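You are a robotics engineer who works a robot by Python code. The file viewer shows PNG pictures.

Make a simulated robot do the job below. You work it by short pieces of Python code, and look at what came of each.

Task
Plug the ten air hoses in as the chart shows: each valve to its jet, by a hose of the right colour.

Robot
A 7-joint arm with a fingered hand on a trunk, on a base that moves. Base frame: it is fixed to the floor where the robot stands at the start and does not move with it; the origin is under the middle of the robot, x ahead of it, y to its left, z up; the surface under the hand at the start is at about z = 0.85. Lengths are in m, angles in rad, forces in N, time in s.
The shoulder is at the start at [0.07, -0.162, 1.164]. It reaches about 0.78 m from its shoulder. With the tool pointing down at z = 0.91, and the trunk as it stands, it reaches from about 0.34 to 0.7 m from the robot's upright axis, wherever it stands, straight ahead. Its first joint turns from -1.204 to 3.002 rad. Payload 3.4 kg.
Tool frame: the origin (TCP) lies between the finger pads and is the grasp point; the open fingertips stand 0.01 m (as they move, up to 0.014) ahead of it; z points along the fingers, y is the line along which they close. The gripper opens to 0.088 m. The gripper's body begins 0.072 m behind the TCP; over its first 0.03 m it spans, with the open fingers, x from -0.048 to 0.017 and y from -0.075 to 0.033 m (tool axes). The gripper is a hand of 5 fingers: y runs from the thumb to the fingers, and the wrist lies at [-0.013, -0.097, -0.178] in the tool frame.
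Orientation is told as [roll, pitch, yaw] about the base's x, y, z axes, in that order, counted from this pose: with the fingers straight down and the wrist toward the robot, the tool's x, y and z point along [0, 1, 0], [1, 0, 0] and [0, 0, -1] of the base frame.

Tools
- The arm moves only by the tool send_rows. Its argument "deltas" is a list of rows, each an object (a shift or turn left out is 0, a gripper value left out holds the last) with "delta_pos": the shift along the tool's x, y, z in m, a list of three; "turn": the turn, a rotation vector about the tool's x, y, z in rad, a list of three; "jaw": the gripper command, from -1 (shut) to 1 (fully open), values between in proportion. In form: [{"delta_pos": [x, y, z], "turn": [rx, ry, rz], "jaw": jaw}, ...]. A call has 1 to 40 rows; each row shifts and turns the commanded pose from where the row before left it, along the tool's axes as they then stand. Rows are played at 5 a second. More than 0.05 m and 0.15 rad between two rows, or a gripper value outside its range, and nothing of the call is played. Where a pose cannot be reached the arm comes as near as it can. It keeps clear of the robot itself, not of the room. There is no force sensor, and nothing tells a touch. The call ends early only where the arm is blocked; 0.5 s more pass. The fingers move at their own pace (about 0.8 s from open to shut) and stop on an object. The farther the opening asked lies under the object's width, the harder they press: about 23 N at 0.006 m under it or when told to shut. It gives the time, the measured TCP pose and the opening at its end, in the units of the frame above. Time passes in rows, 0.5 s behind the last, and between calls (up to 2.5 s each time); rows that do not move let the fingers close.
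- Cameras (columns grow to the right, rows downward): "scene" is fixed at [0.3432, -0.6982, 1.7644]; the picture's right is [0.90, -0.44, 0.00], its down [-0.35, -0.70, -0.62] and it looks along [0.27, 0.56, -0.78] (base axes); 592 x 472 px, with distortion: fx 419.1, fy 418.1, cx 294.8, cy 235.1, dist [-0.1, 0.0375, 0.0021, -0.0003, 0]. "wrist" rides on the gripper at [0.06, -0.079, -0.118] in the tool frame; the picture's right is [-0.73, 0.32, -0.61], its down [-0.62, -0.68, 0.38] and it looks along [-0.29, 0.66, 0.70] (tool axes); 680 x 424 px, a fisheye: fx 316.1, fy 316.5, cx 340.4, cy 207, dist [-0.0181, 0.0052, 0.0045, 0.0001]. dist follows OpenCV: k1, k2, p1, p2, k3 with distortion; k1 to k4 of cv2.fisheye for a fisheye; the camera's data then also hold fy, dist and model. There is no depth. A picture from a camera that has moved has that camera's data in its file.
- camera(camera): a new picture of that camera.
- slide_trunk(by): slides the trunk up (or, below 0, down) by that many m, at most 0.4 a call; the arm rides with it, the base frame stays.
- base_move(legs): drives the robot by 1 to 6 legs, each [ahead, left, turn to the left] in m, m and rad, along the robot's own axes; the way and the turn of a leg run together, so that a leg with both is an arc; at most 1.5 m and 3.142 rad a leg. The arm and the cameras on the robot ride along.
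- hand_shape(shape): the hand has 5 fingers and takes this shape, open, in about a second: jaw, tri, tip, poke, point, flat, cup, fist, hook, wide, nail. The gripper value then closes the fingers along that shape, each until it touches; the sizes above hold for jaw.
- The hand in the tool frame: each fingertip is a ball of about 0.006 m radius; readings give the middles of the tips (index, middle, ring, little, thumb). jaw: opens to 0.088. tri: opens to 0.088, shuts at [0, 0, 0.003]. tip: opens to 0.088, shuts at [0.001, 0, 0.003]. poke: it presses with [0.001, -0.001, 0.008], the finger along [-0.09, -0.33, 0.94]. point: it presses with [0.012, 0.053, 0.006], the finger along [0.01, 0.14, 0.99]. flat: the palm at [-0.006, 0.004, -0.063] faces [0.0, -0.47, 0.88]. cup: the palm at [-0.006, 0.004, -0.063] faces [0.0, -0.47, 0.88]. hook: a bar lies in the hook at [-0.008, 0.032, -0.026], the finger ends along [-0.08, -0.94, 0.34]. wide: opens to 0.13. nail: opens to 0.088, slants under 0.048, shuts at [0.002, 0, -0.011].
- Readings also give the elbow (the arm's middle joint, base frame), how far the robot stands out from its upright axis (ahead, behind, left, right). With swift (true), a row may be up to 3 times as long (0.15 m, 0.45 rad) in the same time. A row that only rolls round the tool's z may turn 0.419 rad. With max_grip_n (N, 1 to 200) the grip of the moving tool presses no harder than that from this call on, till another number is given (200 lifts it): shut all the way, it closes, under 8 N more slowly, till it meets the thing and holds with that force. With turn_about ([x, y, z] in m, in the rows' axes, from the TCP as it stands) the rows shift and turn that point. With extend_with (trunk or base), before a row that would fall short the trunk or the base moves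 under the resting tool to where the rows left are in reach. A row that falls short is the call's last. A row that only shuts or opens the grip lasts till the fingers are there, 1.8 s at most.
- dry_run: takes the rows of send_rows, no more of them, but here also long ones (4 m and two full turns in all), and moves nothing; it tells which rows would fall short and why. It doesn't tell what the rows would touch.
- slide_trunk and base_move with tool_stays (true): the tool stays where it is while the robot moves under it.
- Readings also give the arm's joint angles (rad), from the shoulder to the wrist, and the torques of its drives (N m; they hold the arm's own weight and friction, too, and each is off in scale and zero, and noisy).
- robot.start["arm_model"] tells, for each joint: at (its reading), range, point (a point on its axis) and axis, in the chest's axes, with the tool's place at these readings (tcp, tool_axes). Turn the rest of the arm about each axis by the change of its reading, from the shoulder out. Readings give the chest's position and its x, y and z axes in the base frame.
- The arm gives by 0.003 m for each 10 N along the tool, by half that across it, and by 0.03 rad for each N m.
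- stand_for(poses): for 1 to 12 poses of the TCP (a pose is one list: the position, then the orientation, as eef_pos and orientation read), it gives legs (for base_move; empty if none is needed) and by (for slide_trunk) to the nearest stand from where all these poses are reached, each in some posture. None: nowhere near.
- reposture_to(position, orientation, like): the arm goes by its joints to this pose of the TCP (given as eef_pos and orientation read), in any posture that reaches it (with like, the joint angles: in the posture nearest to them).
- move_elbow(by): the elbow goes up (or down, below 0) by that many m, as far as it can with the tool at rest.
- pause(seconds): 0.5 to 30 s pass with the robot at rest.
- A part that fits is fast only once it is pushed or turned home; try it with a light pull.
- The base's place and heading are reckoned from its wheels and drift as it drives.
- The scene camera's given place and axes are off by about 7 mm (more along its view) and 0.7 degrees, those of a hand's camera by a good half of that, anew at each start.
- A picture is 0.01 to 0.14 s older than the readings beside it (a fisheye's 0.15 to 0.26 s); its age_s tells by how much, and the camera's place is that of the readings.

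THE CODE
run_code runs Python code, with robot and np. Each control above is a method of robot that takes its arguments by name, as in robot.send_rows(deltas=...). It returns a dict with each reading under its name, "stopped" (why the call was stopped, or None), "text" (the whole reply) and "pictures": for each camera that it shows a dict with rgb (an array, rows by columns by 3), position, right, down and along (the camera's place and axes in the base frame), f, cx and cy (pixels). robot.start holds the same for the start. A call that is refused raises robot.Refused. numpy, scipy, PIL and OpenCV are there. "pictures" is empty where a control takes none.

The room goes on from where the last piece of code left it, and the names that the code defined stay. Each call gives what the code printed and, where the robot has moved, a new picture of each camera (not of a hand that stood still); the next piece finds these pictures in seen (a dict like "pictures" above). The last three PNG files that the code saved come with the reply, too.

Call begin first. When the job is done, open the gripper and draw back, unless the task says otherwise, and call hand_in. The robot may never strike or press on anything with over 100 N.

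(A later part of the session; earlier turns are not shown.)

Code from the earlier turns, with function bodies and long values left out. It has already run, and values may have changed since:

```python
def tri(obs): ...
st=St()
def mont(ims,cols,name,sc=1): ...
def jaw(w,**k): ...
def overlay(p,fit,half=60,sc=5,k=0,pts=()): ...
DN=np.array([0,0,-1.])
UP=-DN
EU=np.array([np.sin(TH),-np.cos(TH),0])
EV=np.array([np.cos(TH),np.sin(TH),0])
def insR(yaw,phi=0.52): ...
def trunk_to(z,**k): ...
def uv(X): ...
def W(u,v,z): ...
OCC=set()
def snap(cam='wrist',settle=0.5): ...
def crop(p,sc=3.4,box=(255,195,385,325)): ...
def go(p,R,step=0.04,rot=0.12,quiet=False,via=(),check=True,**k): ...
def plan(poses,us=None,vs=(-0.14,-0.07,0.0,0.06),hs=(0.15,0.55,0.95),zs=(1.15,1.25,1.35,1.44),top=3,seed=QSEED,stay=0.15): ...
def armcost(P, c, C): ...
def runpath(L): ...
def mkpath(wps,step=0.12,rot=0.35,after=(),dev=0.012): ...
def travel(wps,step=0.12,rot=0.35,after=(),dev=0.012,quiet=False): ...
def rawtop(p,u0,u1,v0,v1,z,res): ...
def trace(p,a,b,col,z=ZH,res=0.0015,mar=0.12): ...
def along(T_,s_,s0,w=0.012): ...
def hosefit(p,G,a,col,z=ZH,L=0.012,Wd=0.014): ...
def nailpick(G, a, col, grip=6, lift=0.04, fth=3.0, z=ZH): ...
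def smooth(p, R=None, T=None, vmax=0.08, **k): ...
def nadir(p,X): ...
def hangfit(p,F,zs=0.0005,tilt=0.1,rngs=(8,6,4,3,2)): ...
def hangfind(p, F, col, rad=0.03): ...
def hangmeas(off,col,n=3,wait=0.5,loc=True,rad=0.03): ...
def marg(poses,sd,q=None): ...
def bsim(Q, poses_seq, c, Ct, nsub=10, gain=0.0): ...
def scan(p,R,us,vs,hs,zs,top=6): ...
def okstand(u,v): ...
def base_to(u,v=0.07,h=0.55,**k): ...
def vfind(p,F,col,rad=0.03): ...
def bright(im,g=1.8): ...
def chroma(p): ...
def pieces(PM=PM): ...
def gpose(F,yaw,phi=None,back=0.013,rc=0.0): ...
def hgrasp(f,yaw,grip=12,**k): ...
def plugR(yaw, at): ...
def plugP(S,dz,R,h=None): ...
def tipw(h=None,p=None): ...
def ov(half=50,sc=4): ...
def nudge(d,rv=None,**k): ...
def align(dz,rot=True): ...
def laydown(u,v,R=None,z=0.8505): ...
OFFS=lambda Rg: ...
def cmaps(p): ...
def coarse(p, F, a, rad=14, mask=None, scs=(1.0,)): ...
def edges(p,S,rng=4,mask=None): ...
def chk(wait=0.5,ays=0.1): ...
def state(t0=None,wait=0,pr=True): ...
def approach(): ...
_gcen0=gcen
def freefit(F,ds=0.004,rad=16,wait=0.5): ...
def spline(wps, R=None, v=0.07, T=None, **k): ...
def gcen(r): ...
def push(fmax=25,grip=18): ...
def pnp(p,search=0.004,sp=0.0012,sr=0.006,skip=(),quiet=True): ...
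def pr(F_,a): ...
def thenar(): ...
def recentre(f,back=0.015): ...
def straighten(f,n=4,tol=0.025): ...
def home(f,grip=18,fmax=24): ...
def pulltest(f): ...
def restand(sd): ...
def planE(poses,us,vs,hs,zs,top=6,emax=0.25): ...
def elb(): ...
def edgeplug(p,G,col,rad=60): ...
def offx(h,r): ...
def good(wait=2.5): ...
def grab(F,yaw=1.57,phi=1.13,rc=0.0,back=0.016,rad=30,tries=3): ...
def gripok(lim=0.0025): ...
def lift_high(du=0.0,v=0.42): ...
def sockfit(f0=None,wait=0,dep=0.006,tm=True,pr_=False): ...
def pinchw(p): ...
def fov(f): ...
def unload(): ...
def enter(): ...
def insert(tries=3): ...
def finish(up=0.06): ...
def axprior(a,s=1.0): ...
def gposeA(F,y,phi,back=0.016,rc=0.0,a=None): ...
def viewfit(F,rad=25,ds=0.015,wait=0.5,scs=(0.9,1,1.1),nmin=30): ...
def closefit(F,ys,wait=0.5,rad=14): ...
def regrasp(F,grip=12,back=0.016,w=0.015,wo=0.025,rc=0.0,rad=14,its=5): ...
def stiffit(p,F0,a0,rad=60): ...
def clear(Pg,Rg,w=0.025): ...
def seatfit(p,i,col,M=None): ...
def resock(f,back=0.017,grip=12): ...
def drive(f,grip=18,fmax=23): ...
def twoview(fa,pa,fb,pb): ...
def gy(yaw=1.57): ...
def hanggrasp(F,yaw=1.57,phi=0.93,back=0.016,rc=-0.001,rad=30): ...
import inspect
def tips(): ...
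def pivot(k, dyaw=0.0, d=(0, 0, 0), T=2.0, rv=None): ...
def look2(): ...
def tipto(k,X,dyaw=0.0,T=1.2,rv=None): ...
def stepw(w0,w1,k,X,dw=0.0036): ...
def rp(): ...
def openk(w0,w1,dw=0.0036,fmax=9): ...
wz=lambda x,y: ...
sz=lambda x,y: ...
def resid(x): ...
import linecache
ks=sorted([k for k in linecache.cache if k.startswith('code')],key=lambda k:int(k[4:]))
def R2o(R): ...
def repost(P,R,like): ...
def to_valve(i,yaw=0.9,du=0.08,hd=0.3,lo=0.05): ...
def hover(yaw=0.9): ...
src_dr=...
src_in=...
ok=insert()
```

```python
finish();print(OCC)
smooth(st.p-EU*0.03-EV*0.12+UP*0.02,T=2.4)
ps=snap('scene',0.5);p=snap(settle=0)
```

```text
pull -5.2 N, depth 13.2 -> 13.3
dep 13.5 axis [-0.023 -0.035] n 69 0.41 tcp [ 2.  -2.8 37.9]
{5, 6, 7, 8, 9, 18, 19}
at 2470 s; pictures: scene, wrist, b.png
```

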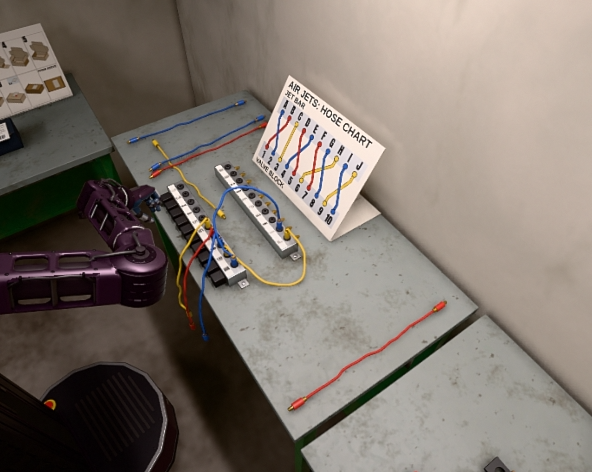

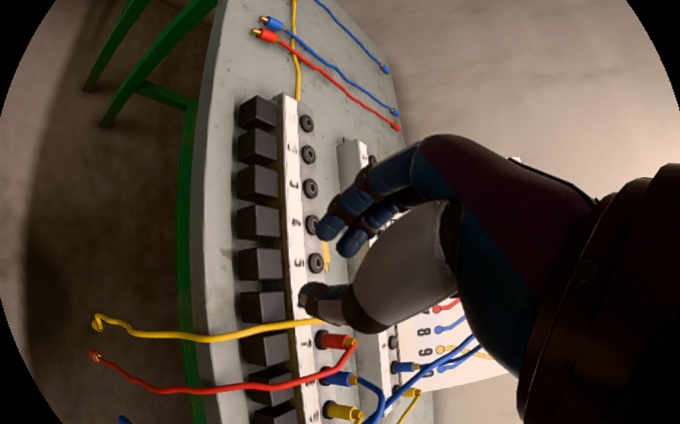

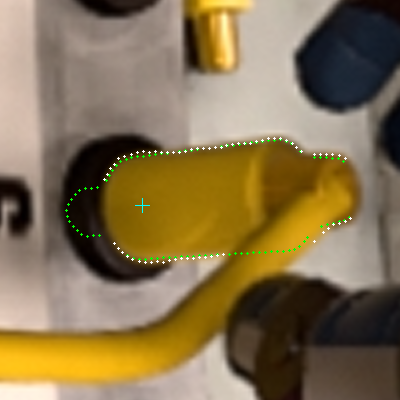

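```python
mont([bright(crop(ps,8,(160,285,220,350)),1.8),bright(crop(p,5,(60,295,170,400)),1.8)],2,'a.png')
for qs,qw in (((189,313),(96,323)),((192,326),(95,356))):
    X,e=tri([(ps,qs),(p,qw)]);print(uv(X),e)
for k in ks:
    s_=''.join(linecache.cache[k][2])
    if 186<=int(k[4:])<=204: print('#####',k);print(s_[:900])
```

```text
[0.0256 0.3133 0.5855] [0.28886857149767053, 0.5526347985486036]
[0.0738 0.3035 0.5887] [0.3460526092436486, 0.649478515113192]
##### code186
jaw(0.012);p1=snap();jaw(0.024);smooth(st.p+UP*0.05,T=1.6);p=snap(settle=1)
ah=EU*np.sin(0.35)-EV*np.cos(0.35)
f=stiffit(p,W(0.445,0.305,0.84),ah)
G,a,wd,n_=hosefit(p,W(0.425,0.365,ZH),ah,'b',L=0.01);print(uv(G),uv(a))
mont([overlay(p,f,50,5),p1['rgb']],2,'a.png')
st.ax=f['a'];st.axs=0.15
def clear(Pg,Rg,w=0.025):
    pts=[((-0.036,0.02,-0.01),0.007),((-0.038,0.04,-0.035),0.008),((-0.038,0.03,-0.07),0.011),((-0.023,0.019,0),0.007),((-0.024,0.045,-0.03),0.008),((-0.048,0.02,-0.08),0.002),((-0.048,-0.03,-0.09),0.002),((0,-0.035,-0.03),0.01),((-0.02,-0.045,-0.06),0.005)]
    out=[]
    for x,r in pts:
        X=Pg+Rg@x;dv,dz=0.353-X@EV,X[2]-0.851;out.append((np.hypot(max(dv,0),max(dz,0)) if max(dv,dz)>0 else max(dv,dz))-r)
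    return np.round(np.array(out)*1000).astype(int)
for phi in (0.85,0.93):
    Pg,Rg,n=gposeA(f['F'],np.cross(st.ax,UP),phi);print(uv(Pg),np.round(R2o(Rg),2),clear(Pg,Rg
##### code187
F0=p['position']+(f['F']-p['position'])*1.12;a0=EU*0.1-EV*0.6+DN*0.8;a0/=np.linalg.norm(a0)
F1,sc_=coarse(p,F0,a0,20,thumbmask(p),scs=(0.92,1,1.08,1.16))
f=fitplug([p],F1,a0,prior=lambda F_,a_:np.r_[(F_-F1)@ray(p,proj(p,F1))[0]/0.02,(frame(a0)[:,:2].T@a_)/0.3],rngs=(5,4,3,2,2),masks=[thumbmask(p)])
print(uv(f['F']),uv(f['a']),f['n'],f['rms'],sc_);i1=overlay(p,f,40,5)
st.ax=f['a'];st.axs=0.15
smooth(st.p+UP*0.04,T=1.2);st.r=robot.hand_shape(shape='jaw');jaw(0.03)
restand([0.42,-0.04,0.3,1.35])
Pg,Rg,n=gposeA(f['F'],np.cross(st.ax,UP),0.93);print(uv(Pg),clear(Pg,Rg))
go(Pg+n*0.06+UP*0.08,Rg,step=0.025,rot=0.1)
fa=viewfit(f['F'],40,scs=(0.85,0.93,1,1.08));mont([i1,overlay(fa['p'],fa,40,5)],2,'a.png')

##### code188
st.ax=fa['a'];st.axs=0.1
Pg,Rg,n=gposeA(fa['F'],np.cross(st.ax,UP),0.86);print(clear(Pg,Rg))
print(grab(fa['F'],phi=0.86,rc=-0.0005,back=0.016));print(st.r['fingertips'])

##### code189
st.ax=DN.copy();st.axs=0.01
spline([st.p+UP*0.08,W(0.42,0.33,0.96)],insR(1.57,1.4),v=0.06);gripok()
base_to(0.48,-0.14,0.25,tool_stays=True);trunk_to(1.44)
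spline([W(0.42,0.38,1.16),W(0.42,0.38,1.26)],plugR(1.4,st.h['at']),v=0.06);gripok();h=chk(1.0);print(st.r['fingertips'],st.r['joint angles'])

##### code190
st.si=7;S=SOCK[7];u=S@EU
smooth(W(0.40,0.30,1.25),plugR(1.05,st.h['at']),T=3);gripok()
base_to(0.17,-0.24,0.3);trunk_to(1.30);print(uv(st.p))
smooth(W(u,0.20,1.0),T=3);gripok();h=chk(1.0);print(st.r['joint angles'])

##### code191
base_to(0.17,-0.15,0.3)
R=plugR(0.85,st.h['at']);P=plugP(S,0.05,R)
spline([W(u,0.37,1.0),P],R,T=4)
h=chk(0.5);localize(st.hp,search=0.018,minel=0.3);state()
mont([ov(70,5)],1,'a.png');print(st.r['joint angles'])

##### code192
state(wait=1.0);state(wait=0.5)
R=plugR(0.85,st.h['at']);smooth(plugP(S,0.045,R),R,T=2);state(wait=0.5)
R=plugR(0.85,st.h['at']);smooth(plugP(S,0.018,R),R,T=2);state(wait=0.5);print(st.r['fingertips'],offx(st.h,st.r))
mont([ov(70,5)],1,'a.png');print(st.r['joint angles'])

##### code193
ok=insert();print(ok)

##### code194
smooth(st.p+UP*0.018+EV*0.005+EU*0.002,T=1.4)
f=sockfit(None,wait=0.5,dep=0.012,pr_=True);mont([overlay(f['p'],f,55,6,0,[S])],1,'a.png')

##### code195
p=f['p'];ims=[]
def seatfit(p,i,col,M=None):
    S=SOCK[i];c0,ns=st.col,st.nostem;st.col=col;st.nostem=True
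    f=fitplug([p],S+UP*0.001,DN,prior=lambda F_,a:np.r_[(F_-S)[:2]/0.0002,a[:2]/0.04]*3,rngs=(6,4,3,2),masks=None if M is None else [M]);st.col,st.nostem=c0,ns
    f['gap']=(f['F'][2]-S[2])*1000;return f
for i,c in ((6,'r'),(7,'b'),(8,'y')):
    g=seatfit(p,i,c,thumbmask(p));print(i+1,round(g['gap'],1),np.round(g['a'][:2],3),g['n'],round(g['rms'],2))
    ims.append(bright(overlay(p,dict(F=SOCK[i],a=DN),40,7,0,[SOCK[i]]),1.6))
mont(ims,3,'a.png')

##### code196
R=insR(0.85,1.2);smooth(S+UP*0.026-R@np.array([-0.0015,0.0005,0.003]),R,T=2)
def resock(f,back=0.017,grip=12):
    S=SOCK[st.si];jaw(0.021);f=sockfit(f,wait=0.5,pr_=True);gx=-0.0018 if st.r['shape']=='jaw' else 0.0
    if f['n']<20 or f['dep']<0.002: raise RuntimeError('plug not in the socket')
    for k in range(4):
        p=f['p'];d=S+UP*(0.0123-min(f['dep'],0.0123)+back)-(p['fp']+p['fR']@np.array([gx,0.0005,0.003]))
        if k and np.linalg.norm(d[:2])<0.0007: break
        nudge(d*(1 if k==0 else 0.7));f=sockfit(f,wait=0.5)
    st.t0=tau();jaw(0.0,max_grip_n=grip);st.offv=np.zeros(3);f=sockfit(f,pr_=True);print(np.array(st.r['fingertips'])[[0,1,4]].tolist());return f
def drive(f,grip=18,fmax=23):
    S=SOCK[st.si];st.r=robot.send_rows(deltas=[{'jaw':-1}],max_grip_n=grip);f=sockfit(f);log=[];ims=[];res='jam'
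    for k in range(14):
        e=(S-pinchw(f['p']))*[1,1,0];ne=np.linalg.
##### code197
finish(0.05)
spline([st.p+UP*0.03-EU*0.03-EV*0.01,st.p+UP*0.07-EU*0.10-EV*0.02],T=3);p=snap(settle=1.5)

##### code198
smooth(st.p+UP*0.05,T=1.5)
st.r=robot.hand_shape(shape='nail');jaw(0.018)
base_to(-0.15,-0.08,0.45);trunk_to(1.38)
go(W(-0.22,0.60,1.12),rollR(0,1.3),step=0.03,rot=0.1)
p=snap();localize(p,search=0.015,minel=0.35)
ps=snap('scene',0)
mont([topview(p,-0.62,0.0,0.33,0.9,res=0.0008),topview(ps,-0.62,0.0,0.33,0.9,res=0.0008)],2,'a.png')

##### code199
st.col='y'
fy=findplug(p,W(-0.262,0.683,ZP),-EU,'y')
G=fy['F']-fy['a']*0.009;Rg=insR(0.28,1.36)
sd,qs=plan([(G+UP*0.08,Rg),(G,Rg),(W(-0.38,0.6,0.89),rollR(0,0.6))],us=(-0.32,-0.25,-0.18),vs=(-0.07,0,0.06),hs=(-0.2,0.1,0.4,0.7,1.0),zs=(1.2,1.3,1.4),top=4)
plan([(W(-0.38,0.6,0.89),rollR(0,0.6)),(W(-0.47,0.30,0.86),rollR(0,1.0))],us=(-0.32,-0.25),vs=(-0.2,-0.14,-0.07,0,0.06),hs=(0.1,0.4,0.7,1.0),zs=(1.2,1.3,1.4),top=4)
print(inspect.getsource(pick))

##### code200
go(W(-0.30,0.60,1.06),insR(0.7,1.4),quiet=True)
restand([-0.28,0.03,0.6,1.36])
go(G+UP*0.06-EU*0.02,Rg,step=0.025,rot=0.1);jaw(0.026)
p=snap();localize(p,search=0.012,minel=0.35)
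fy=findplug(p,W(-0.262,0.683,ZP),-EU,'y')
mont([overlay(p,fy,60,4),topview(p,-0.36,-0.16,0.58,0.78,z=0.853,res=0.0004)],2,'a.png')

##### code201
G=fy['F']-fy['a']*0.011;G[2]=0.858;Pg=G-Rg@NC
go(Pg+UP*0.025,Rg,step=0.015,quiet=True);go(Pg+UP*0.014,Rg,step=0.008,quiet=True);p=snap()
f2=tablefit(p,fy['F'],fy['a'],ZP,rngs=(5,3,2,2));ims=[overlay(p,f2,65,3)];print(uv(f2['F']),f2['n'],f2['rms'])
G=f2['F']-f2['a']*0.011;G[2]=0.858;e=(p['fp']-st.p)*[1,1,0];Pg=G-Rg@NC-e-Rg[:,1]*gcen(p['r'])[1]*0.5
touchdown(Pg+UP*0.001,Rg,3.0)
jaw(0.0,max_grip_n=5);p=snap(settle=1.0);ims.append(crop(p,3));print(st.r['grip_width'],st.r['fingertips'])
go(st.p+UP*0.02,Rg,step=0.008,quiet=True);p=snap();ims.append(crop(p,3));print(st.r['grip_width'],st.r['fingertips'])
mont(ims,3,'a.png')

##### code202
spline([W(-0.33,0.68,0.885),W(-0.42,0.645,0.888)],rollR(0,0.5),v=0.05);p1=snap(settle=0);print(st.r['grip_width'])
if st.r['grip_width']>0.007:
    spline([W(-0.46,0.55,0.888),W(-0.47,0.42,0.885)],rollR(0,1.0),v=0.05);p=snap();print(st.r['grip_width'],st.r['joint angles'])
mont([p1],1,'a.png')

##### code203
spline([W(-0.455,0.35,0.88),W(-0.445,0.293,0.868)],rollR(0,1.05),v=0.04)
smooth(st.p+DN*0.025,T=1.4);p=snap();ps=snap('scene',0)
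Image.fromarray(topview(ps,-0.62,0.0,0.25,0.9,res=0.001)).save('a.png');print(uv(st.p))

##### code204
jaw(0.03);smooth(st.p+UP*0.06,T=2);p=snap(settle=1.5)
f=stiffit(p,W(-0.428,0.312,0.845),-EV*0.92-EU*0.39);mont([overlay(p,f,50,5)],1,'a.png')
at 2470 s; pictures: a.png
```

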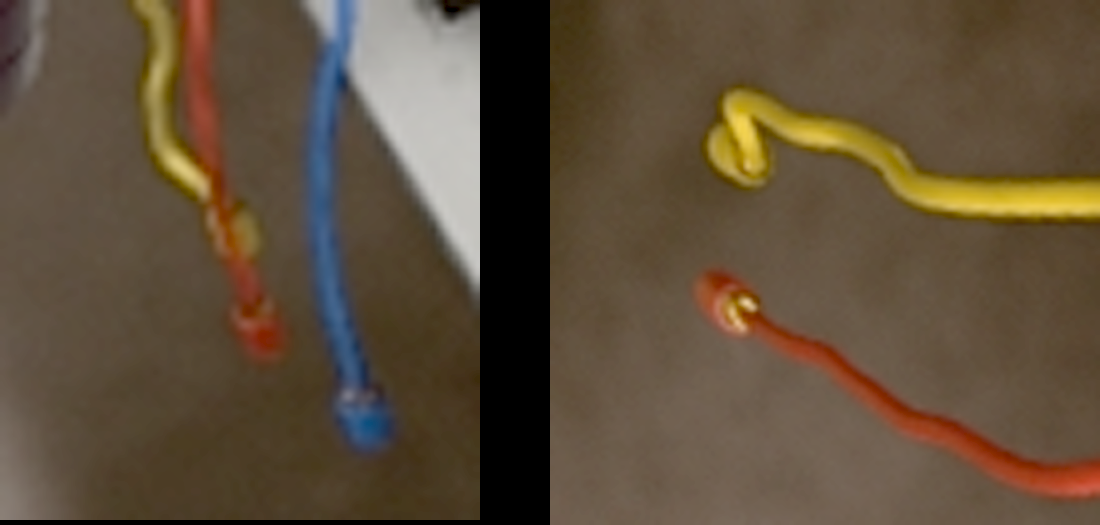

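```python
st.col='y';st.si=17;st.ax=DN.copy();st.axs=0.01
Fh=W(0.0256,0.3133,0.573);Pg,Rg=gpose(Fh,1.3,0.93)
sd,qs=plan([(Pg+UP*0.15-EV*0.1-EU*0.03,Rg),(Pg,Rg)],us=(-0.1,-0.03,0.04,0.11),vs=(-0.3,-0.25,-0.2),hs=(0.0,0.2,0.4),zs=(1.0,1.06,1.12),top=4)
```

```text
stand [-0.1  -0.3   0.    1.06] m 0.55 [[0.8, 0.7, -1.2, 1.9, 0.6, -0.8, -0.4], [0.8, 0.2, -1.1, 0.8, 1.5, -0.4, -1.7]]
stand [-0.1 -0.3  0.   1. ] m 0.53 [[1.0, 0.7, -1.3, 2.0, 0.7, -0.9, -0.3], [0.9, 0.4, -1.3, 1.1, 1.2, -0.4, -1.1]]
stand [-0.03 -0.3   0.    1.  ] m 0.45 [[1.1, 0.5, -1.4, 1.9, 0.6, -1.0, -0.1], [0.9, 0.3, -1.4, 1.1, 0.9, -0.4, -0.8]]
stand [-0.03 -0.25  0.    1.06] m 0.43 [[0.8, 0.5, -1.3, 2.0, 0.4, -1.0, -0.2], [0.8, 0.3, -1.4, 1.1, 0.7, -0.3, -0.6]]
at 2470 s; pictures: none, as the robot has not moved
```

```python
smooth(W(-0.03,0.24,1.0),insR(1.2,1.0),T=2.4)
base_to(-0.04,-0.27,0.15)
st.r=robot.hand_shape(shape='jaw');jaw(0.03)
go(W(-0.02,0.19,0.94),Rg,step=0.025,rot=0.1)
trunk_to(1.06);print(uv(st.p),elb())
go(Pg+UP*0.06-EV*0.07-EU*0.03,Rg,step=0.025,rot=0.1);print(elb())
f=viewfit(Fh,30,wait=1.0);mont([bright(overlay(f['p'],f,90,3),1.6)],1,'a.png')
```

```text
base u,v,h [-0.036 -0.272  0.15 ] stop None
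t 2477.8 uvz [-0.0216  0.187   0.9417] err [-3.2  1.1  1.7] w 0.032 q [ 1.42  0.55 -2.22  2.06 -0.03 -0.88  0.86]
[-0.022   0.1882  0.7053] [0.26  0.076 1.004]
t 2482.6 uvz [-0.0053  0.239   0.6457] err [-2.9  0.1 -2.9] w 0.032 q [ 1.28  0.53 -2.16  1.71 -0.14 -0.61  0.9 ]
[0.255 0.065 0.966]
view [0.0308 0.313  0.5808] axis [ 0.  0. -1.] n 75 0.27 bias 0.55 sc 0.74
at 2484 s; pictures: scene, wrist, a.png
```

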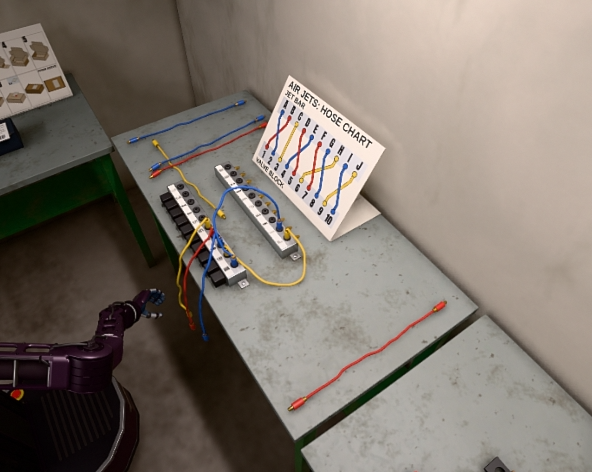

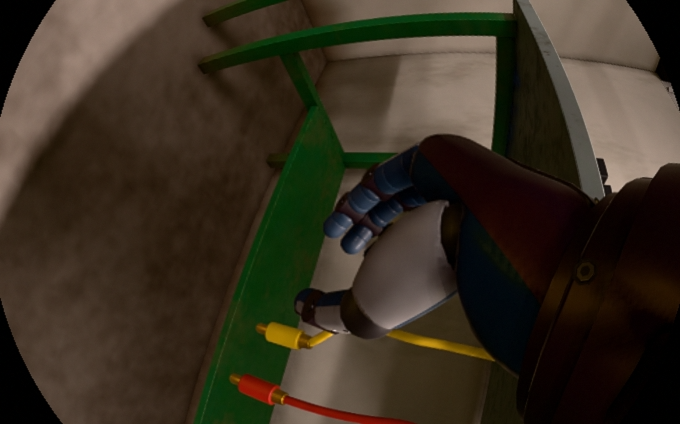

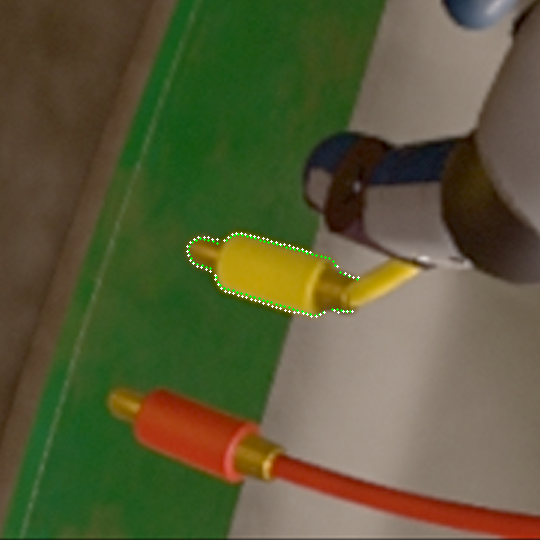

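```python
print(grab(f['F'],1.3,0.95,rc=0.0));print(st.r['fingertips'])
```

```text
view [0.0308 0.3136 0.582 ] axis [-0.  0. -1.] n 96 0.27 bias 0.62 sc 0.85
view [0.0325 0.3113 0.5824] axis [-0.  0. -1.] n 85 0.26 bias 0.57 sc 0.81
tri [0.0312 0.3142 0.581 ] [ 0.  0. -1.] clear 5
view [0.0348 0.3208 0.591 ] axis [-0.01 -0.   -1.  ] n 32 0.53 bias 0.29 sc 0.14
Traceback (most recent call last):
  File "code282", line 1, in <module>
    print(grab(f['F'],1.3,0.95,rc=0.0));print(st.r['fingertips'])
          ~~~~^^^^^^^^^^^^^^^^^^^^^^^^
  File "code177", line 13, in grab
    hanggrasp(F,yaw,phi,back,rc,rad)
    ~~~~~~~~~^^^^^^^^^^^^^^^^^^^^^^^
  File "code207", line 19, in hanggrasp
    spline([Pg+n*0.035-a*0.012*ka,Pg+n*0.008],Rg,T=2.4);f=viewfit(X,16,0.002,scs=(1,),nmin=20)
                                                          ~~~~~~~^^^^^^^^^^^^^^^^^^^^^^^^^^^^^
  File "code184", line 12, in viewfit
    if f['n']<nmin or sc_<0.3: mont([bright(overlay(p,f,90,3),1.4)],1,'a.png');raise RuntimeError('plug not seen')
                                                                               ^^^^^^^^^^^^^^^^^^^^^^^^^^^^^^^^^^^
RuntimeError: plug not seen
at 2492 s; pictures: scene, wrist, b.png, a.png
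```

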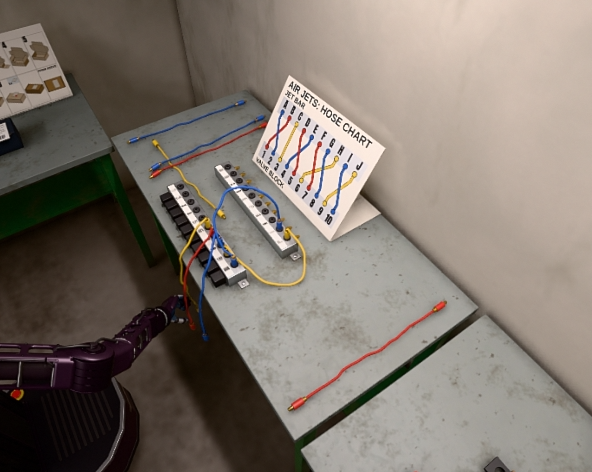

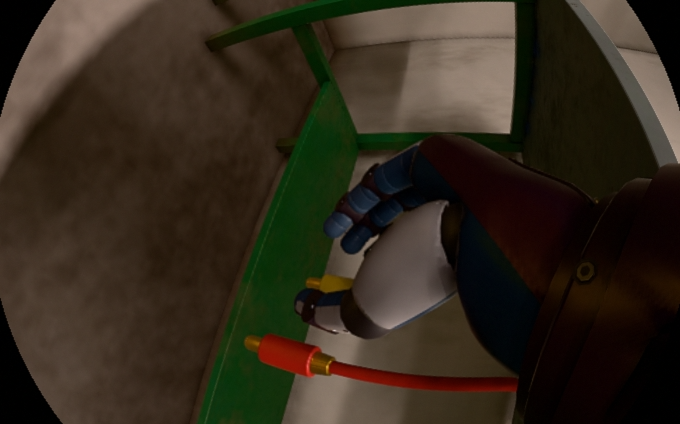

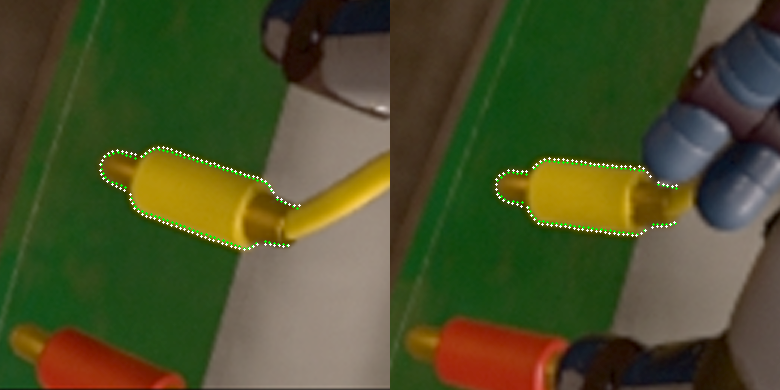

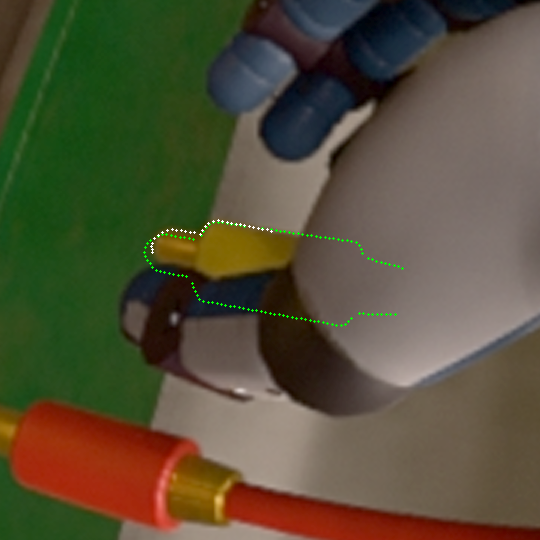

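```python
X0=W(0.0312,0.3142,0.581);Pg,Rg,n=gposeA(X0,gy(1.3),0.95)
smooth(Pg+n*0.06+UP*0.0,T=2);st.r=robot.hand_shape(shape='tri');jaw(0.03)
smooth(Pg+n*0.08-Rg[:,1]*0.075+DN*0.03,T=2.4);pa=snap(settle=2.5)
smooth(Pg+n*0.08+Rg[:,1]*0.10+DN*0.0,T=3);pb=snap(settle=1)
mont([bright(pa['rgb'],1.5),bright(pb['rgb'],1.5)],2,'a.png')
```

```text
at 2507 s; pictures: scene, wrist, a.png
```

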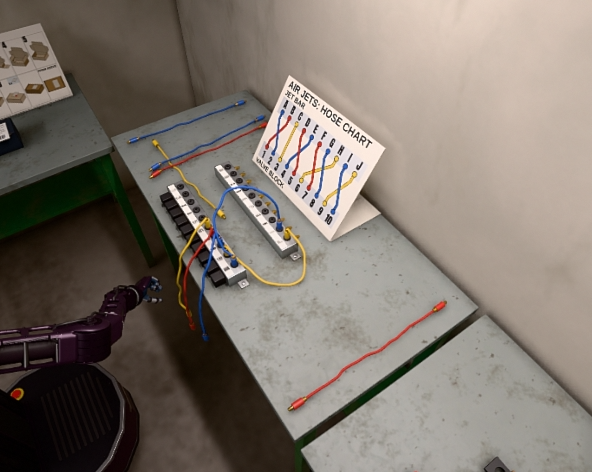

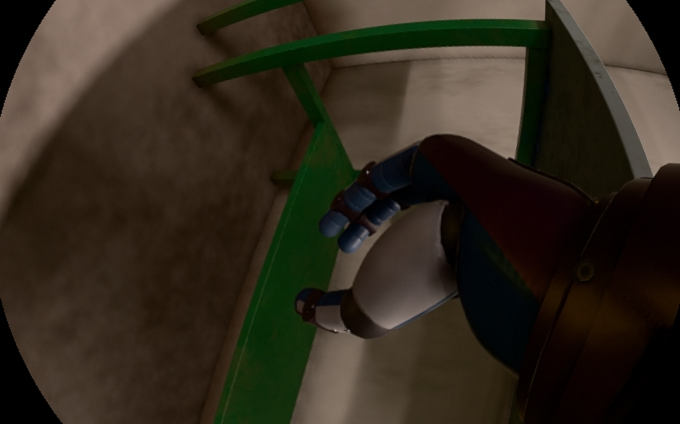

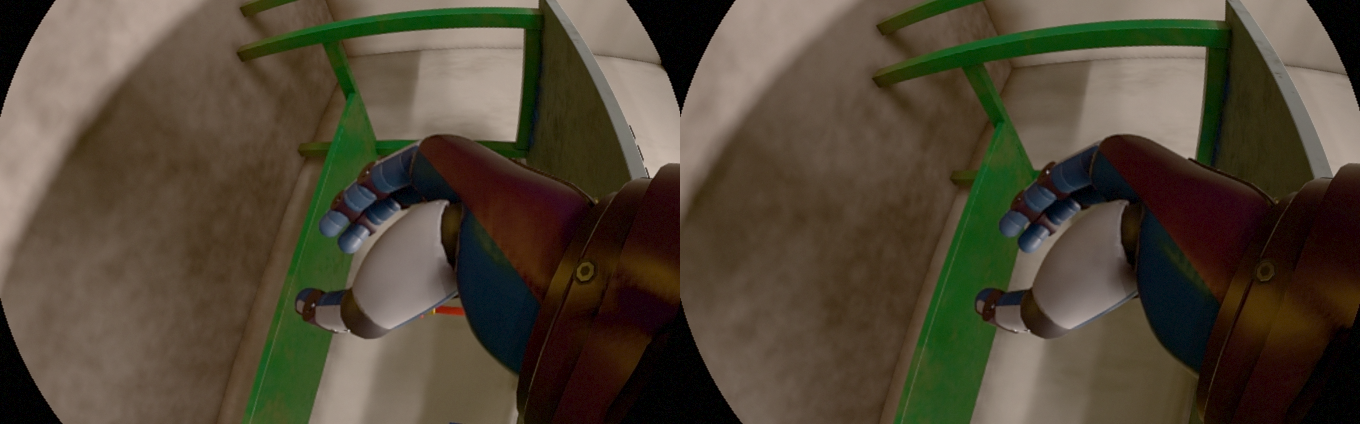

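```python
smooth(Pg+n*0.085+Rg[:,1]*0.03+UP*0.13,T=2.4);pa=snap(settle=0.5)
smooth(Pg+n*0.07-Rg[:,1]*0.07+UP*0.13,T=2.4);pb=snap(settle=0.5)
mont([bright(crop(q,3,(120,190,400,424)),1.5) for q in (pa,pb)],2,'a.png')
```

```text
at 2514 s; pictures: scene, wrist, a.png
```

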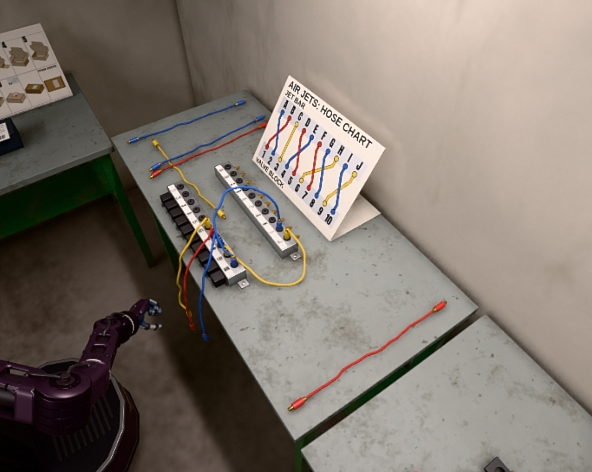

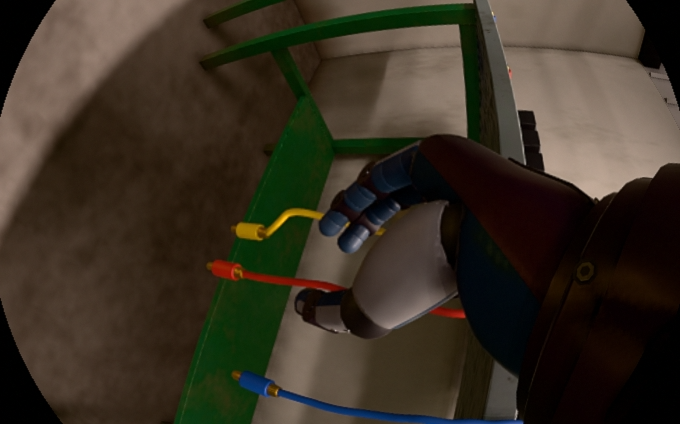

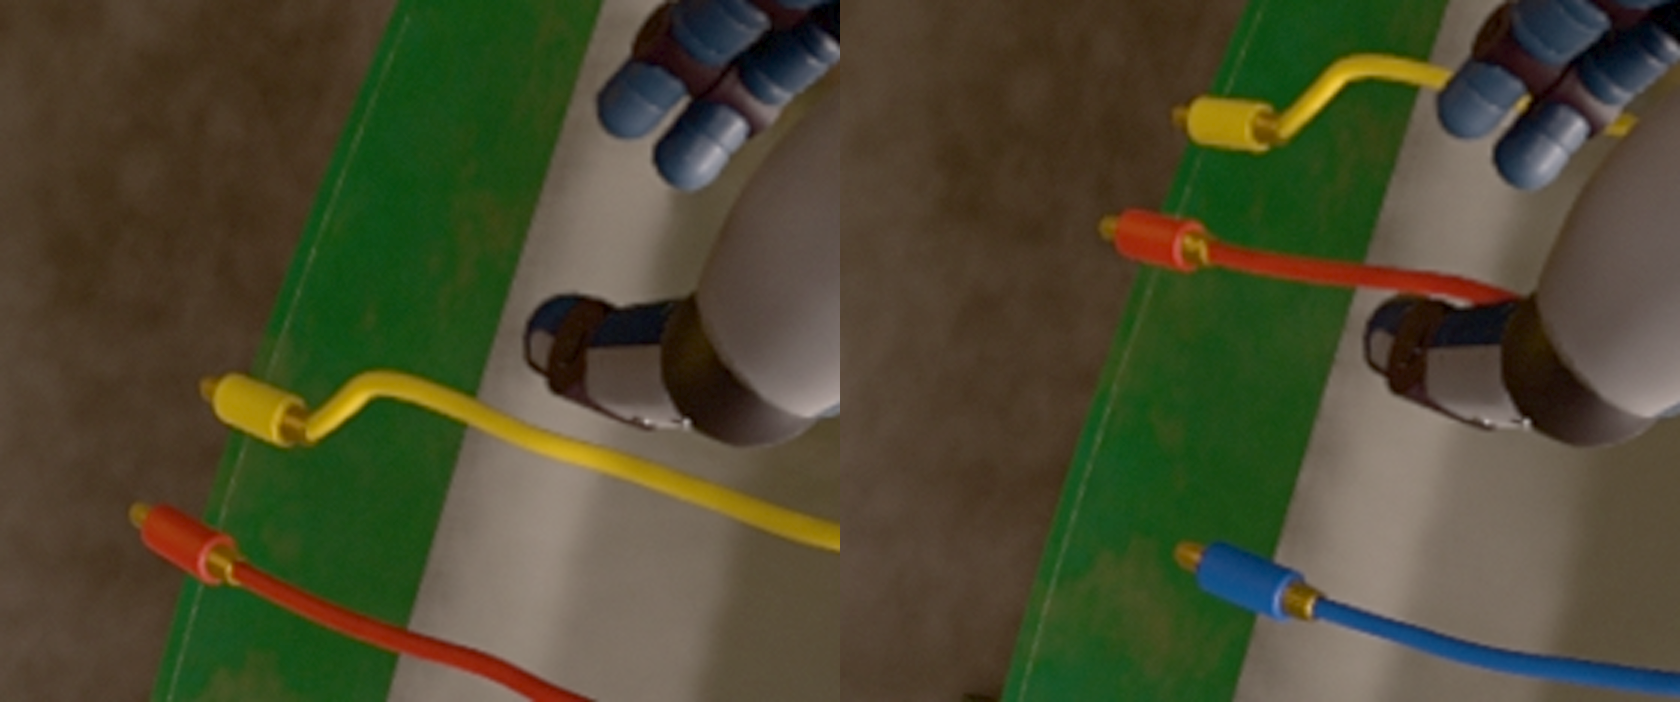

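```python
za=lambda x,y:(120+x/3-0.33,190+y/3-0.33)
A=np.array([za(*q) for q in [(222,395),(305,432),(335,408),(375,381),(430,395),(520,435),(620,470)]])
B=np.array([za(x-840,y) for x,y in [(1195,121),(1283,131),(1310,103),(1340,72),(1375,66),(1440,75),(1520,100),(1625,125)]])
Bs=np.array([B[i]+(B[i+1]-B[i])*t for i in range(len(B)-1) for t in np.linspace(0,1,15)])
for a in A:
    r=[tri([(pa,a),(pb,b)]) for b in Bs];k=np.argmin([x[1][0] for x in r]);print(np.round(uv(r[k][0]),3),np.round(r[k][1],1))
print(uv(tri([(pa,za(150,522)),(pb,za(1122-840,232))])[0]))
print(st.r['fingertips'])
```

```text
[0.03  0.314 0.577] [0.3 0.3]
[0.031 0.313 0.614] [0.3 0.2]
[0.022 0.312 0.623] [0. 0.]
[0.011 0.306 0.637] [0.2 0.1]
[0.011 0.305 0.656] [0.2 0.2]
[0.014 0.307 0.682] [0.5 0.5]
[0.016 0.313 0.706] [0.8 0.6]
[0.075  0.3056 0.5739]
[[0.0064, 0.0209, 0.0024], [-0.007, 0.021, 0.004], [-0.0207, -0.0057, -0.0465], [-0.0301, -0.0067, -0.0522], [-0.0002, -0.0212, 0.0023]]
at 2514 s; pictures: none, as the robot has not moved
```

```python
X0=W(0.0308,0.3137,0.581);Pg,Rg,n=gposeA(X0,gy(1.48),0.85);y=Rg[:,1]
smooth(Pg+n*0.085+y*0.01+UP*0.04,Rg,T=2.4);st.r=robot.hand_shape(shape='jaw');jaw(0.04)
f=viewfit(X0,20,0.003);Pg=gposeA(f['F'],gy(1.48),0.85)[0]
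spline([Pg+n*0.05+y*0.0085+UP*0.005,Pg+n*0.002+y*0.0085],T=3)
p=snap(settle=1.0)
mont([bright(overlay(p,f,70,4),1.6)],1,'a.png')
```

```text
view [0.0299 0.313  0.5811] axis [ 0.  0. -1.] n 53 0.12 bias 0.47 sc 0.4
at 2523 s; pictures: scene, wrist, a.png
```

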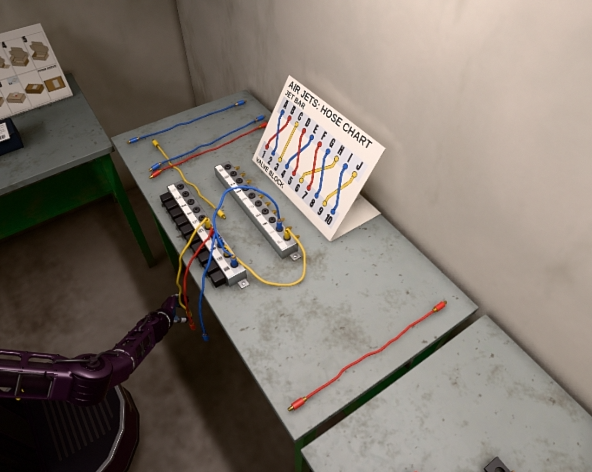

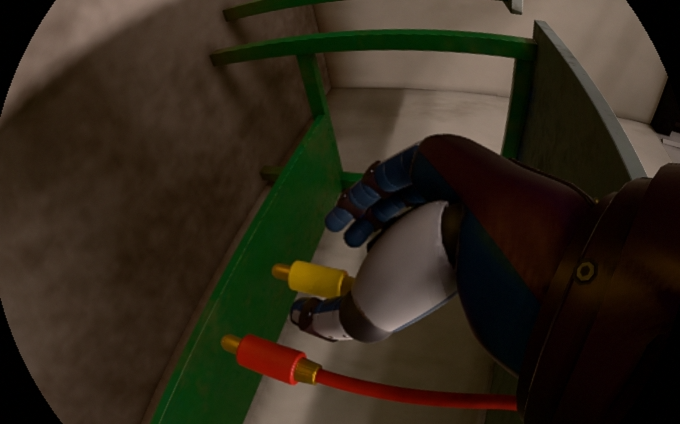

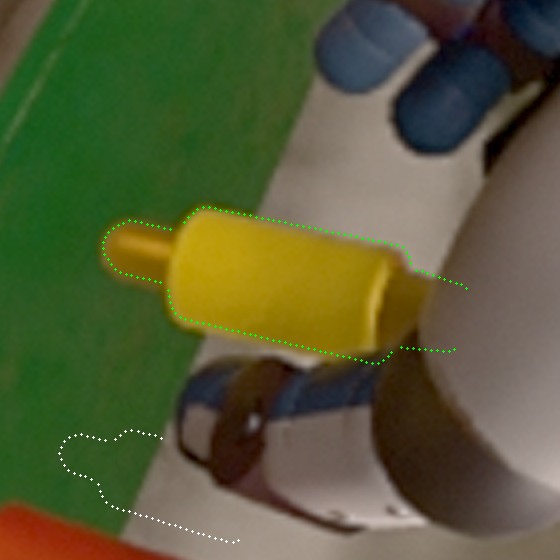

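```python
f=viewfit(f['F'],10,0.001,scs=(1,),nmin=20);Pg=gposeA(f['F'],gy(1.48),0.85)[0]
smooth(Pg-(f['p']['fp']-st.p)*0.7,T=1.6);jaw(0.025)
regrasp(f['F'],rc=0.0,back=0.016,its=6);print(good(),st.r['fingertips'])
```

```text
view [0.0305 0.313  0.5813] axis [-0.01 -0.01 -1.  ] n 77 0.31 bias 0.59 sc 0.7
narrow err across -20.5 along 6.6 phi 49 axis [ 0.    0.01 -1.  ] 47 0.9 0.36 0.12
Traceback (most recent call last):
  File "code287", line 3, in <module>
    regrasp(f['F'],rc=0.0,back=0.016,its=6);print(good(),st.r['fingertips'])
    ~~~~~~~^^^^^^^^^^^^^^^^^^^^^^^^^^^^^^^^
RuntimeError: far off
at 2530 s; pictures: scene, wrist, a.png
```

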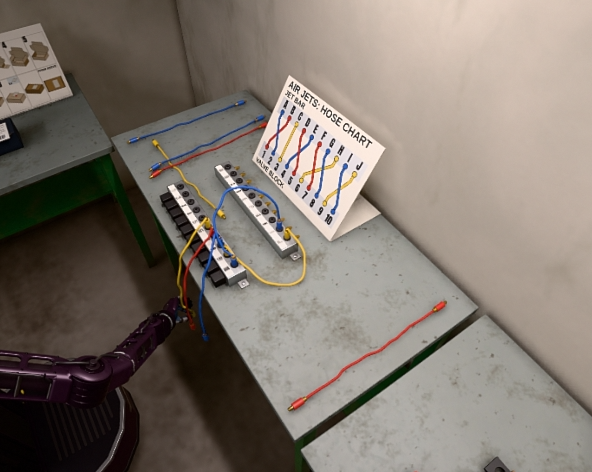

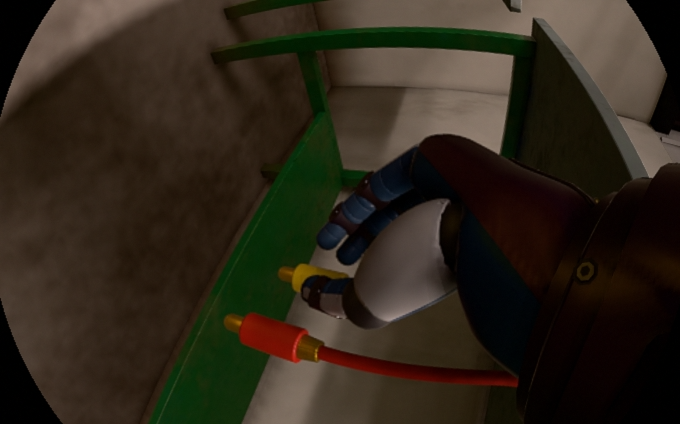

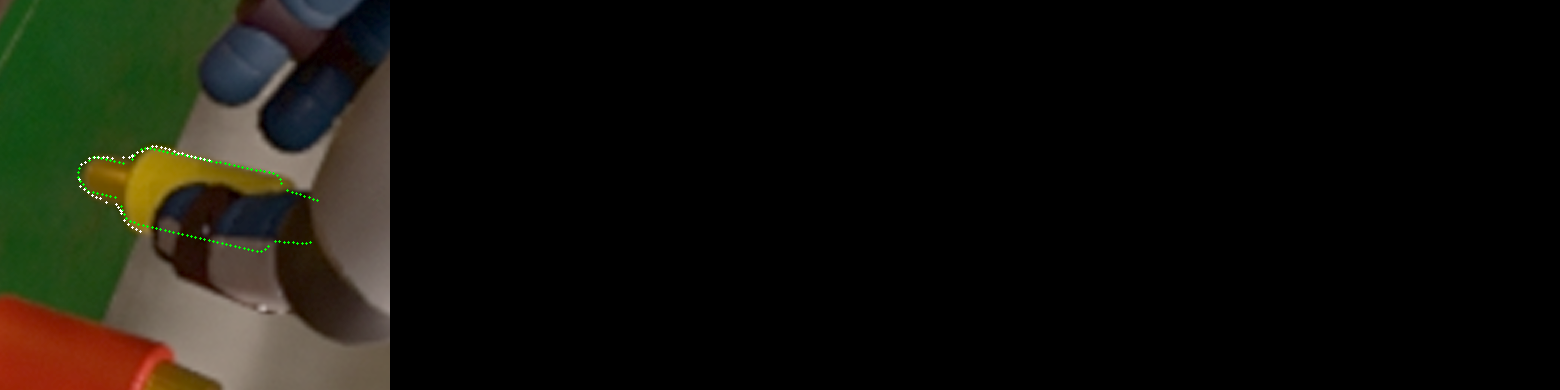

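```python
jaw(0.04);Pg,Rg,n=gposeA(X0,gy(1.48),0.85);y=Rg[:,1]
smooth(st.p+n*0.04+y*0.008,T=2)
al=DN*np.cos(0.25)-y*np.sin(0.25);c_=X0+UP*0.016
Pg,Rg,n=gposeA(c_,y,0.83,back=0,a=al);yl=Rg[:,1]
smooth(Pg+n*0.05+yl*0.004+UP*0.02,Rg,T=2);jaw(0.034);f=viewfit(X0,20,0.003,wait=2.0)
Pg=gposeA(f['F']+UP*0.016,y,0.83,back=0,a=al)[0]
spline([Pg+n*0.03+yl*0.003+UP*0.003,Pg+n*0.002+yl*0.002],T=2.6)
f=viewfit(f['F'],10,0.001,scs=(1,),nmin=20);mont([bright(overlay(f['p'],f,70,4),1.6)],1,'b.png')
Pg=gposeA(f['F']+UP*0.016,y,0.83,back=0,a=al)[0];smooth(Pg-(f['p']['fp']-st.p)*0.7,T=1.2);jaw(0.025)
f=viewfit(f['F'],10,0.001,scs=(1,),nmin=20);mont([bright(overlay(f['p'],f,70,4),1.6)],1,'a.png')
```

```text
view [0.0304 0.3125 0.5818] axis [-0.  0. -1.] n 37 0.26 bias 0.52 sc 0.26
Traceback (most recent call last):
  File "code288", line 5, in <module>
    smooth(Pg+n*0.05+yl*0.004+UP*0.02,Rg,T=2);jaw(0.034);f=viewfit(X0,20,0.003,wait=2.0)
                                                           ~~~~~~~^^^^^^^^^^^^^^^^^^^^^^
  File "code184", line 12, in viewfit
    if f['n']<nmin or sc_<0.3: mont([bright(overlay(p,f,90,3),1.4)],1,'a.png');raise RuntimeError('plug not seen')
                                                                               ^^^^^^^^^^^^^^^^^^^^^^^^^^^^^^^^^^^
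RuntimeError: plug not seen
at 2539 s; pictures: scene, wrist, a.png
```

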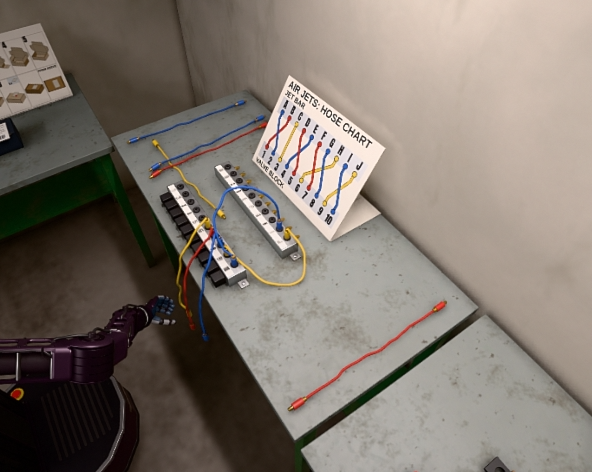

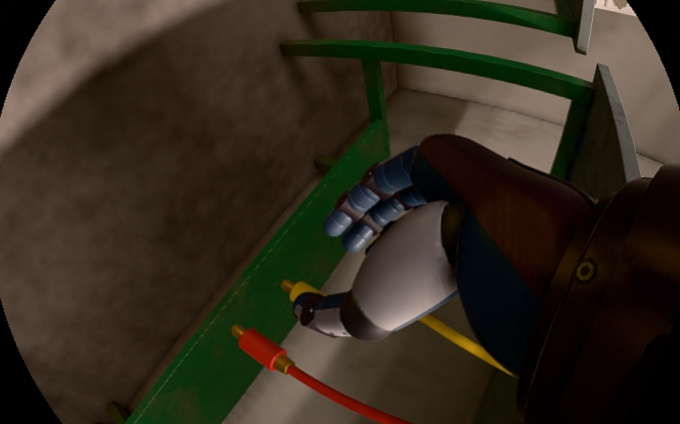

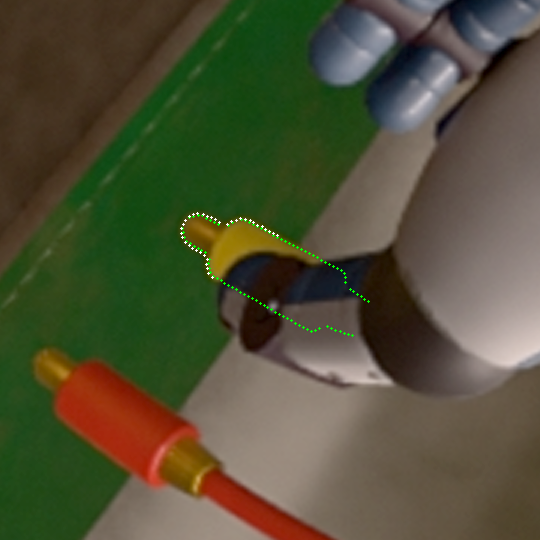

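```python
X0=W(0.0305,0.313,0.5813)
Pg=gposeA(X0+UP*0.016,y,0.83,back=0,a=al)[0]
spline([Pg+n*0.03+yl*0.003+UP*0.003,Pg+n*0.002+yl*0.002],T=2.6)
f=viewfit(X0,10,0.001,scs=(1,),nmin=20);mont([bright(overlay(f['p'],f,70,4),1.6)],1,'b.png')
Pg=gposeA(f['F']+UP*0.016,y,0.83,back=0,a=al)[0];smooth(Pg-(f['p']['fp']-st.p)*0.7,T=1.2);jaw(0.025)
f=viewfit(f['F'],10,0.001,scs=(1,),nmin=20);mont([bright(overlay(f['p'],f,70,4),1.6)],1,'a.png')
```

```text
view [0.0305 0.3128 0.582 ] axis [-0. -0. -1.] n 88 0.31 bias 0.68 sc 0.73
view [0.0305 0.3121 0.5826] axis [-0. -0. -1.] n 84 0.21 bias 0.78 sc 0.78
at 2545 s; pictures: scene, wrist, b.png, a.png
```

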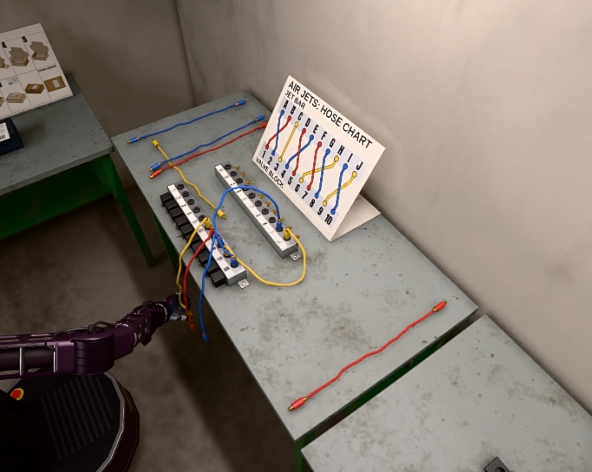

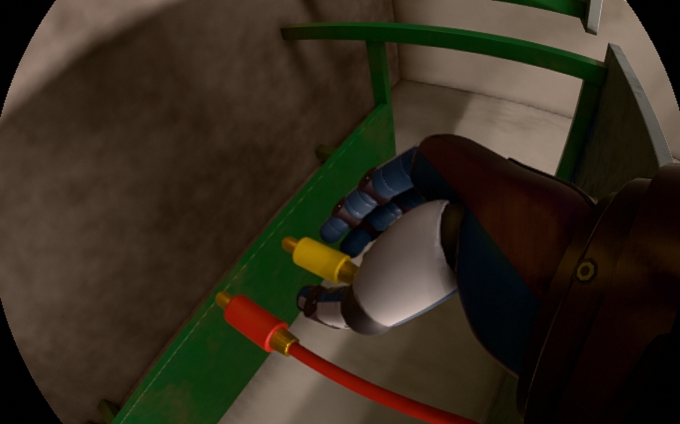

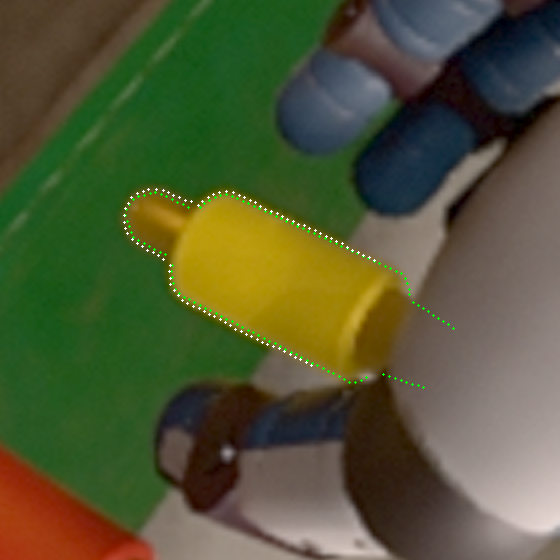

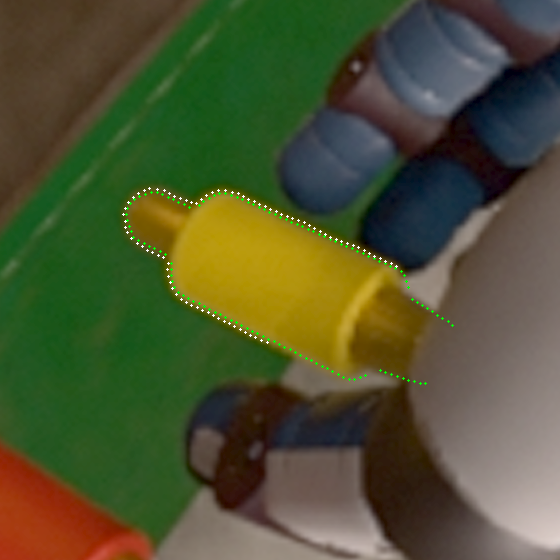

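```python
regrasp(f['F'],rc=0.0,back=0.016,its=6);print(good(),st.r['fingertips'])
```

```text
narrow err across -2.4 along 0.3 phi 48 axis [ 0.01  0.03 -1.  ] 72 0.41 0.66 0.62
   free y -1.4 75
narrow err across -2.4 along -8.5 phi 48 axis [ 0.03  0.01 -1.  ] 42 2.02 0.31 0.34
   free y 2.2 44
narrow err across 4.9 along 9.6 phi 48 axis [ 0.08  0.06 -0.99] 97 0.29 0.78 0.68
   free y -1.4 113
narrow err across -3.4 along -0.9 phi 48 axis [ 0.02  0.03 -1.  ] 68 0.38 0.68 0.57
   free y -1.3 72
narrow err across -8.3 along -4.0 phi 48 axis [ 0.01  0.01 -1.  ] 27 1.7 0.33 0.24
Traceback (most recent call last):
  File "code290", line 1, in <module>
    regrasp(f['F'],rc=0.0,back=0.016,its=6);print(good(),st.r['fingertips'])
    ~~~~~~~^^^^^^^^^^^^^^^^^^^^^^^^^^^^^^^^
RuntimeError: far off
at 2568 s; pictures: scene, wrist, a.png
```

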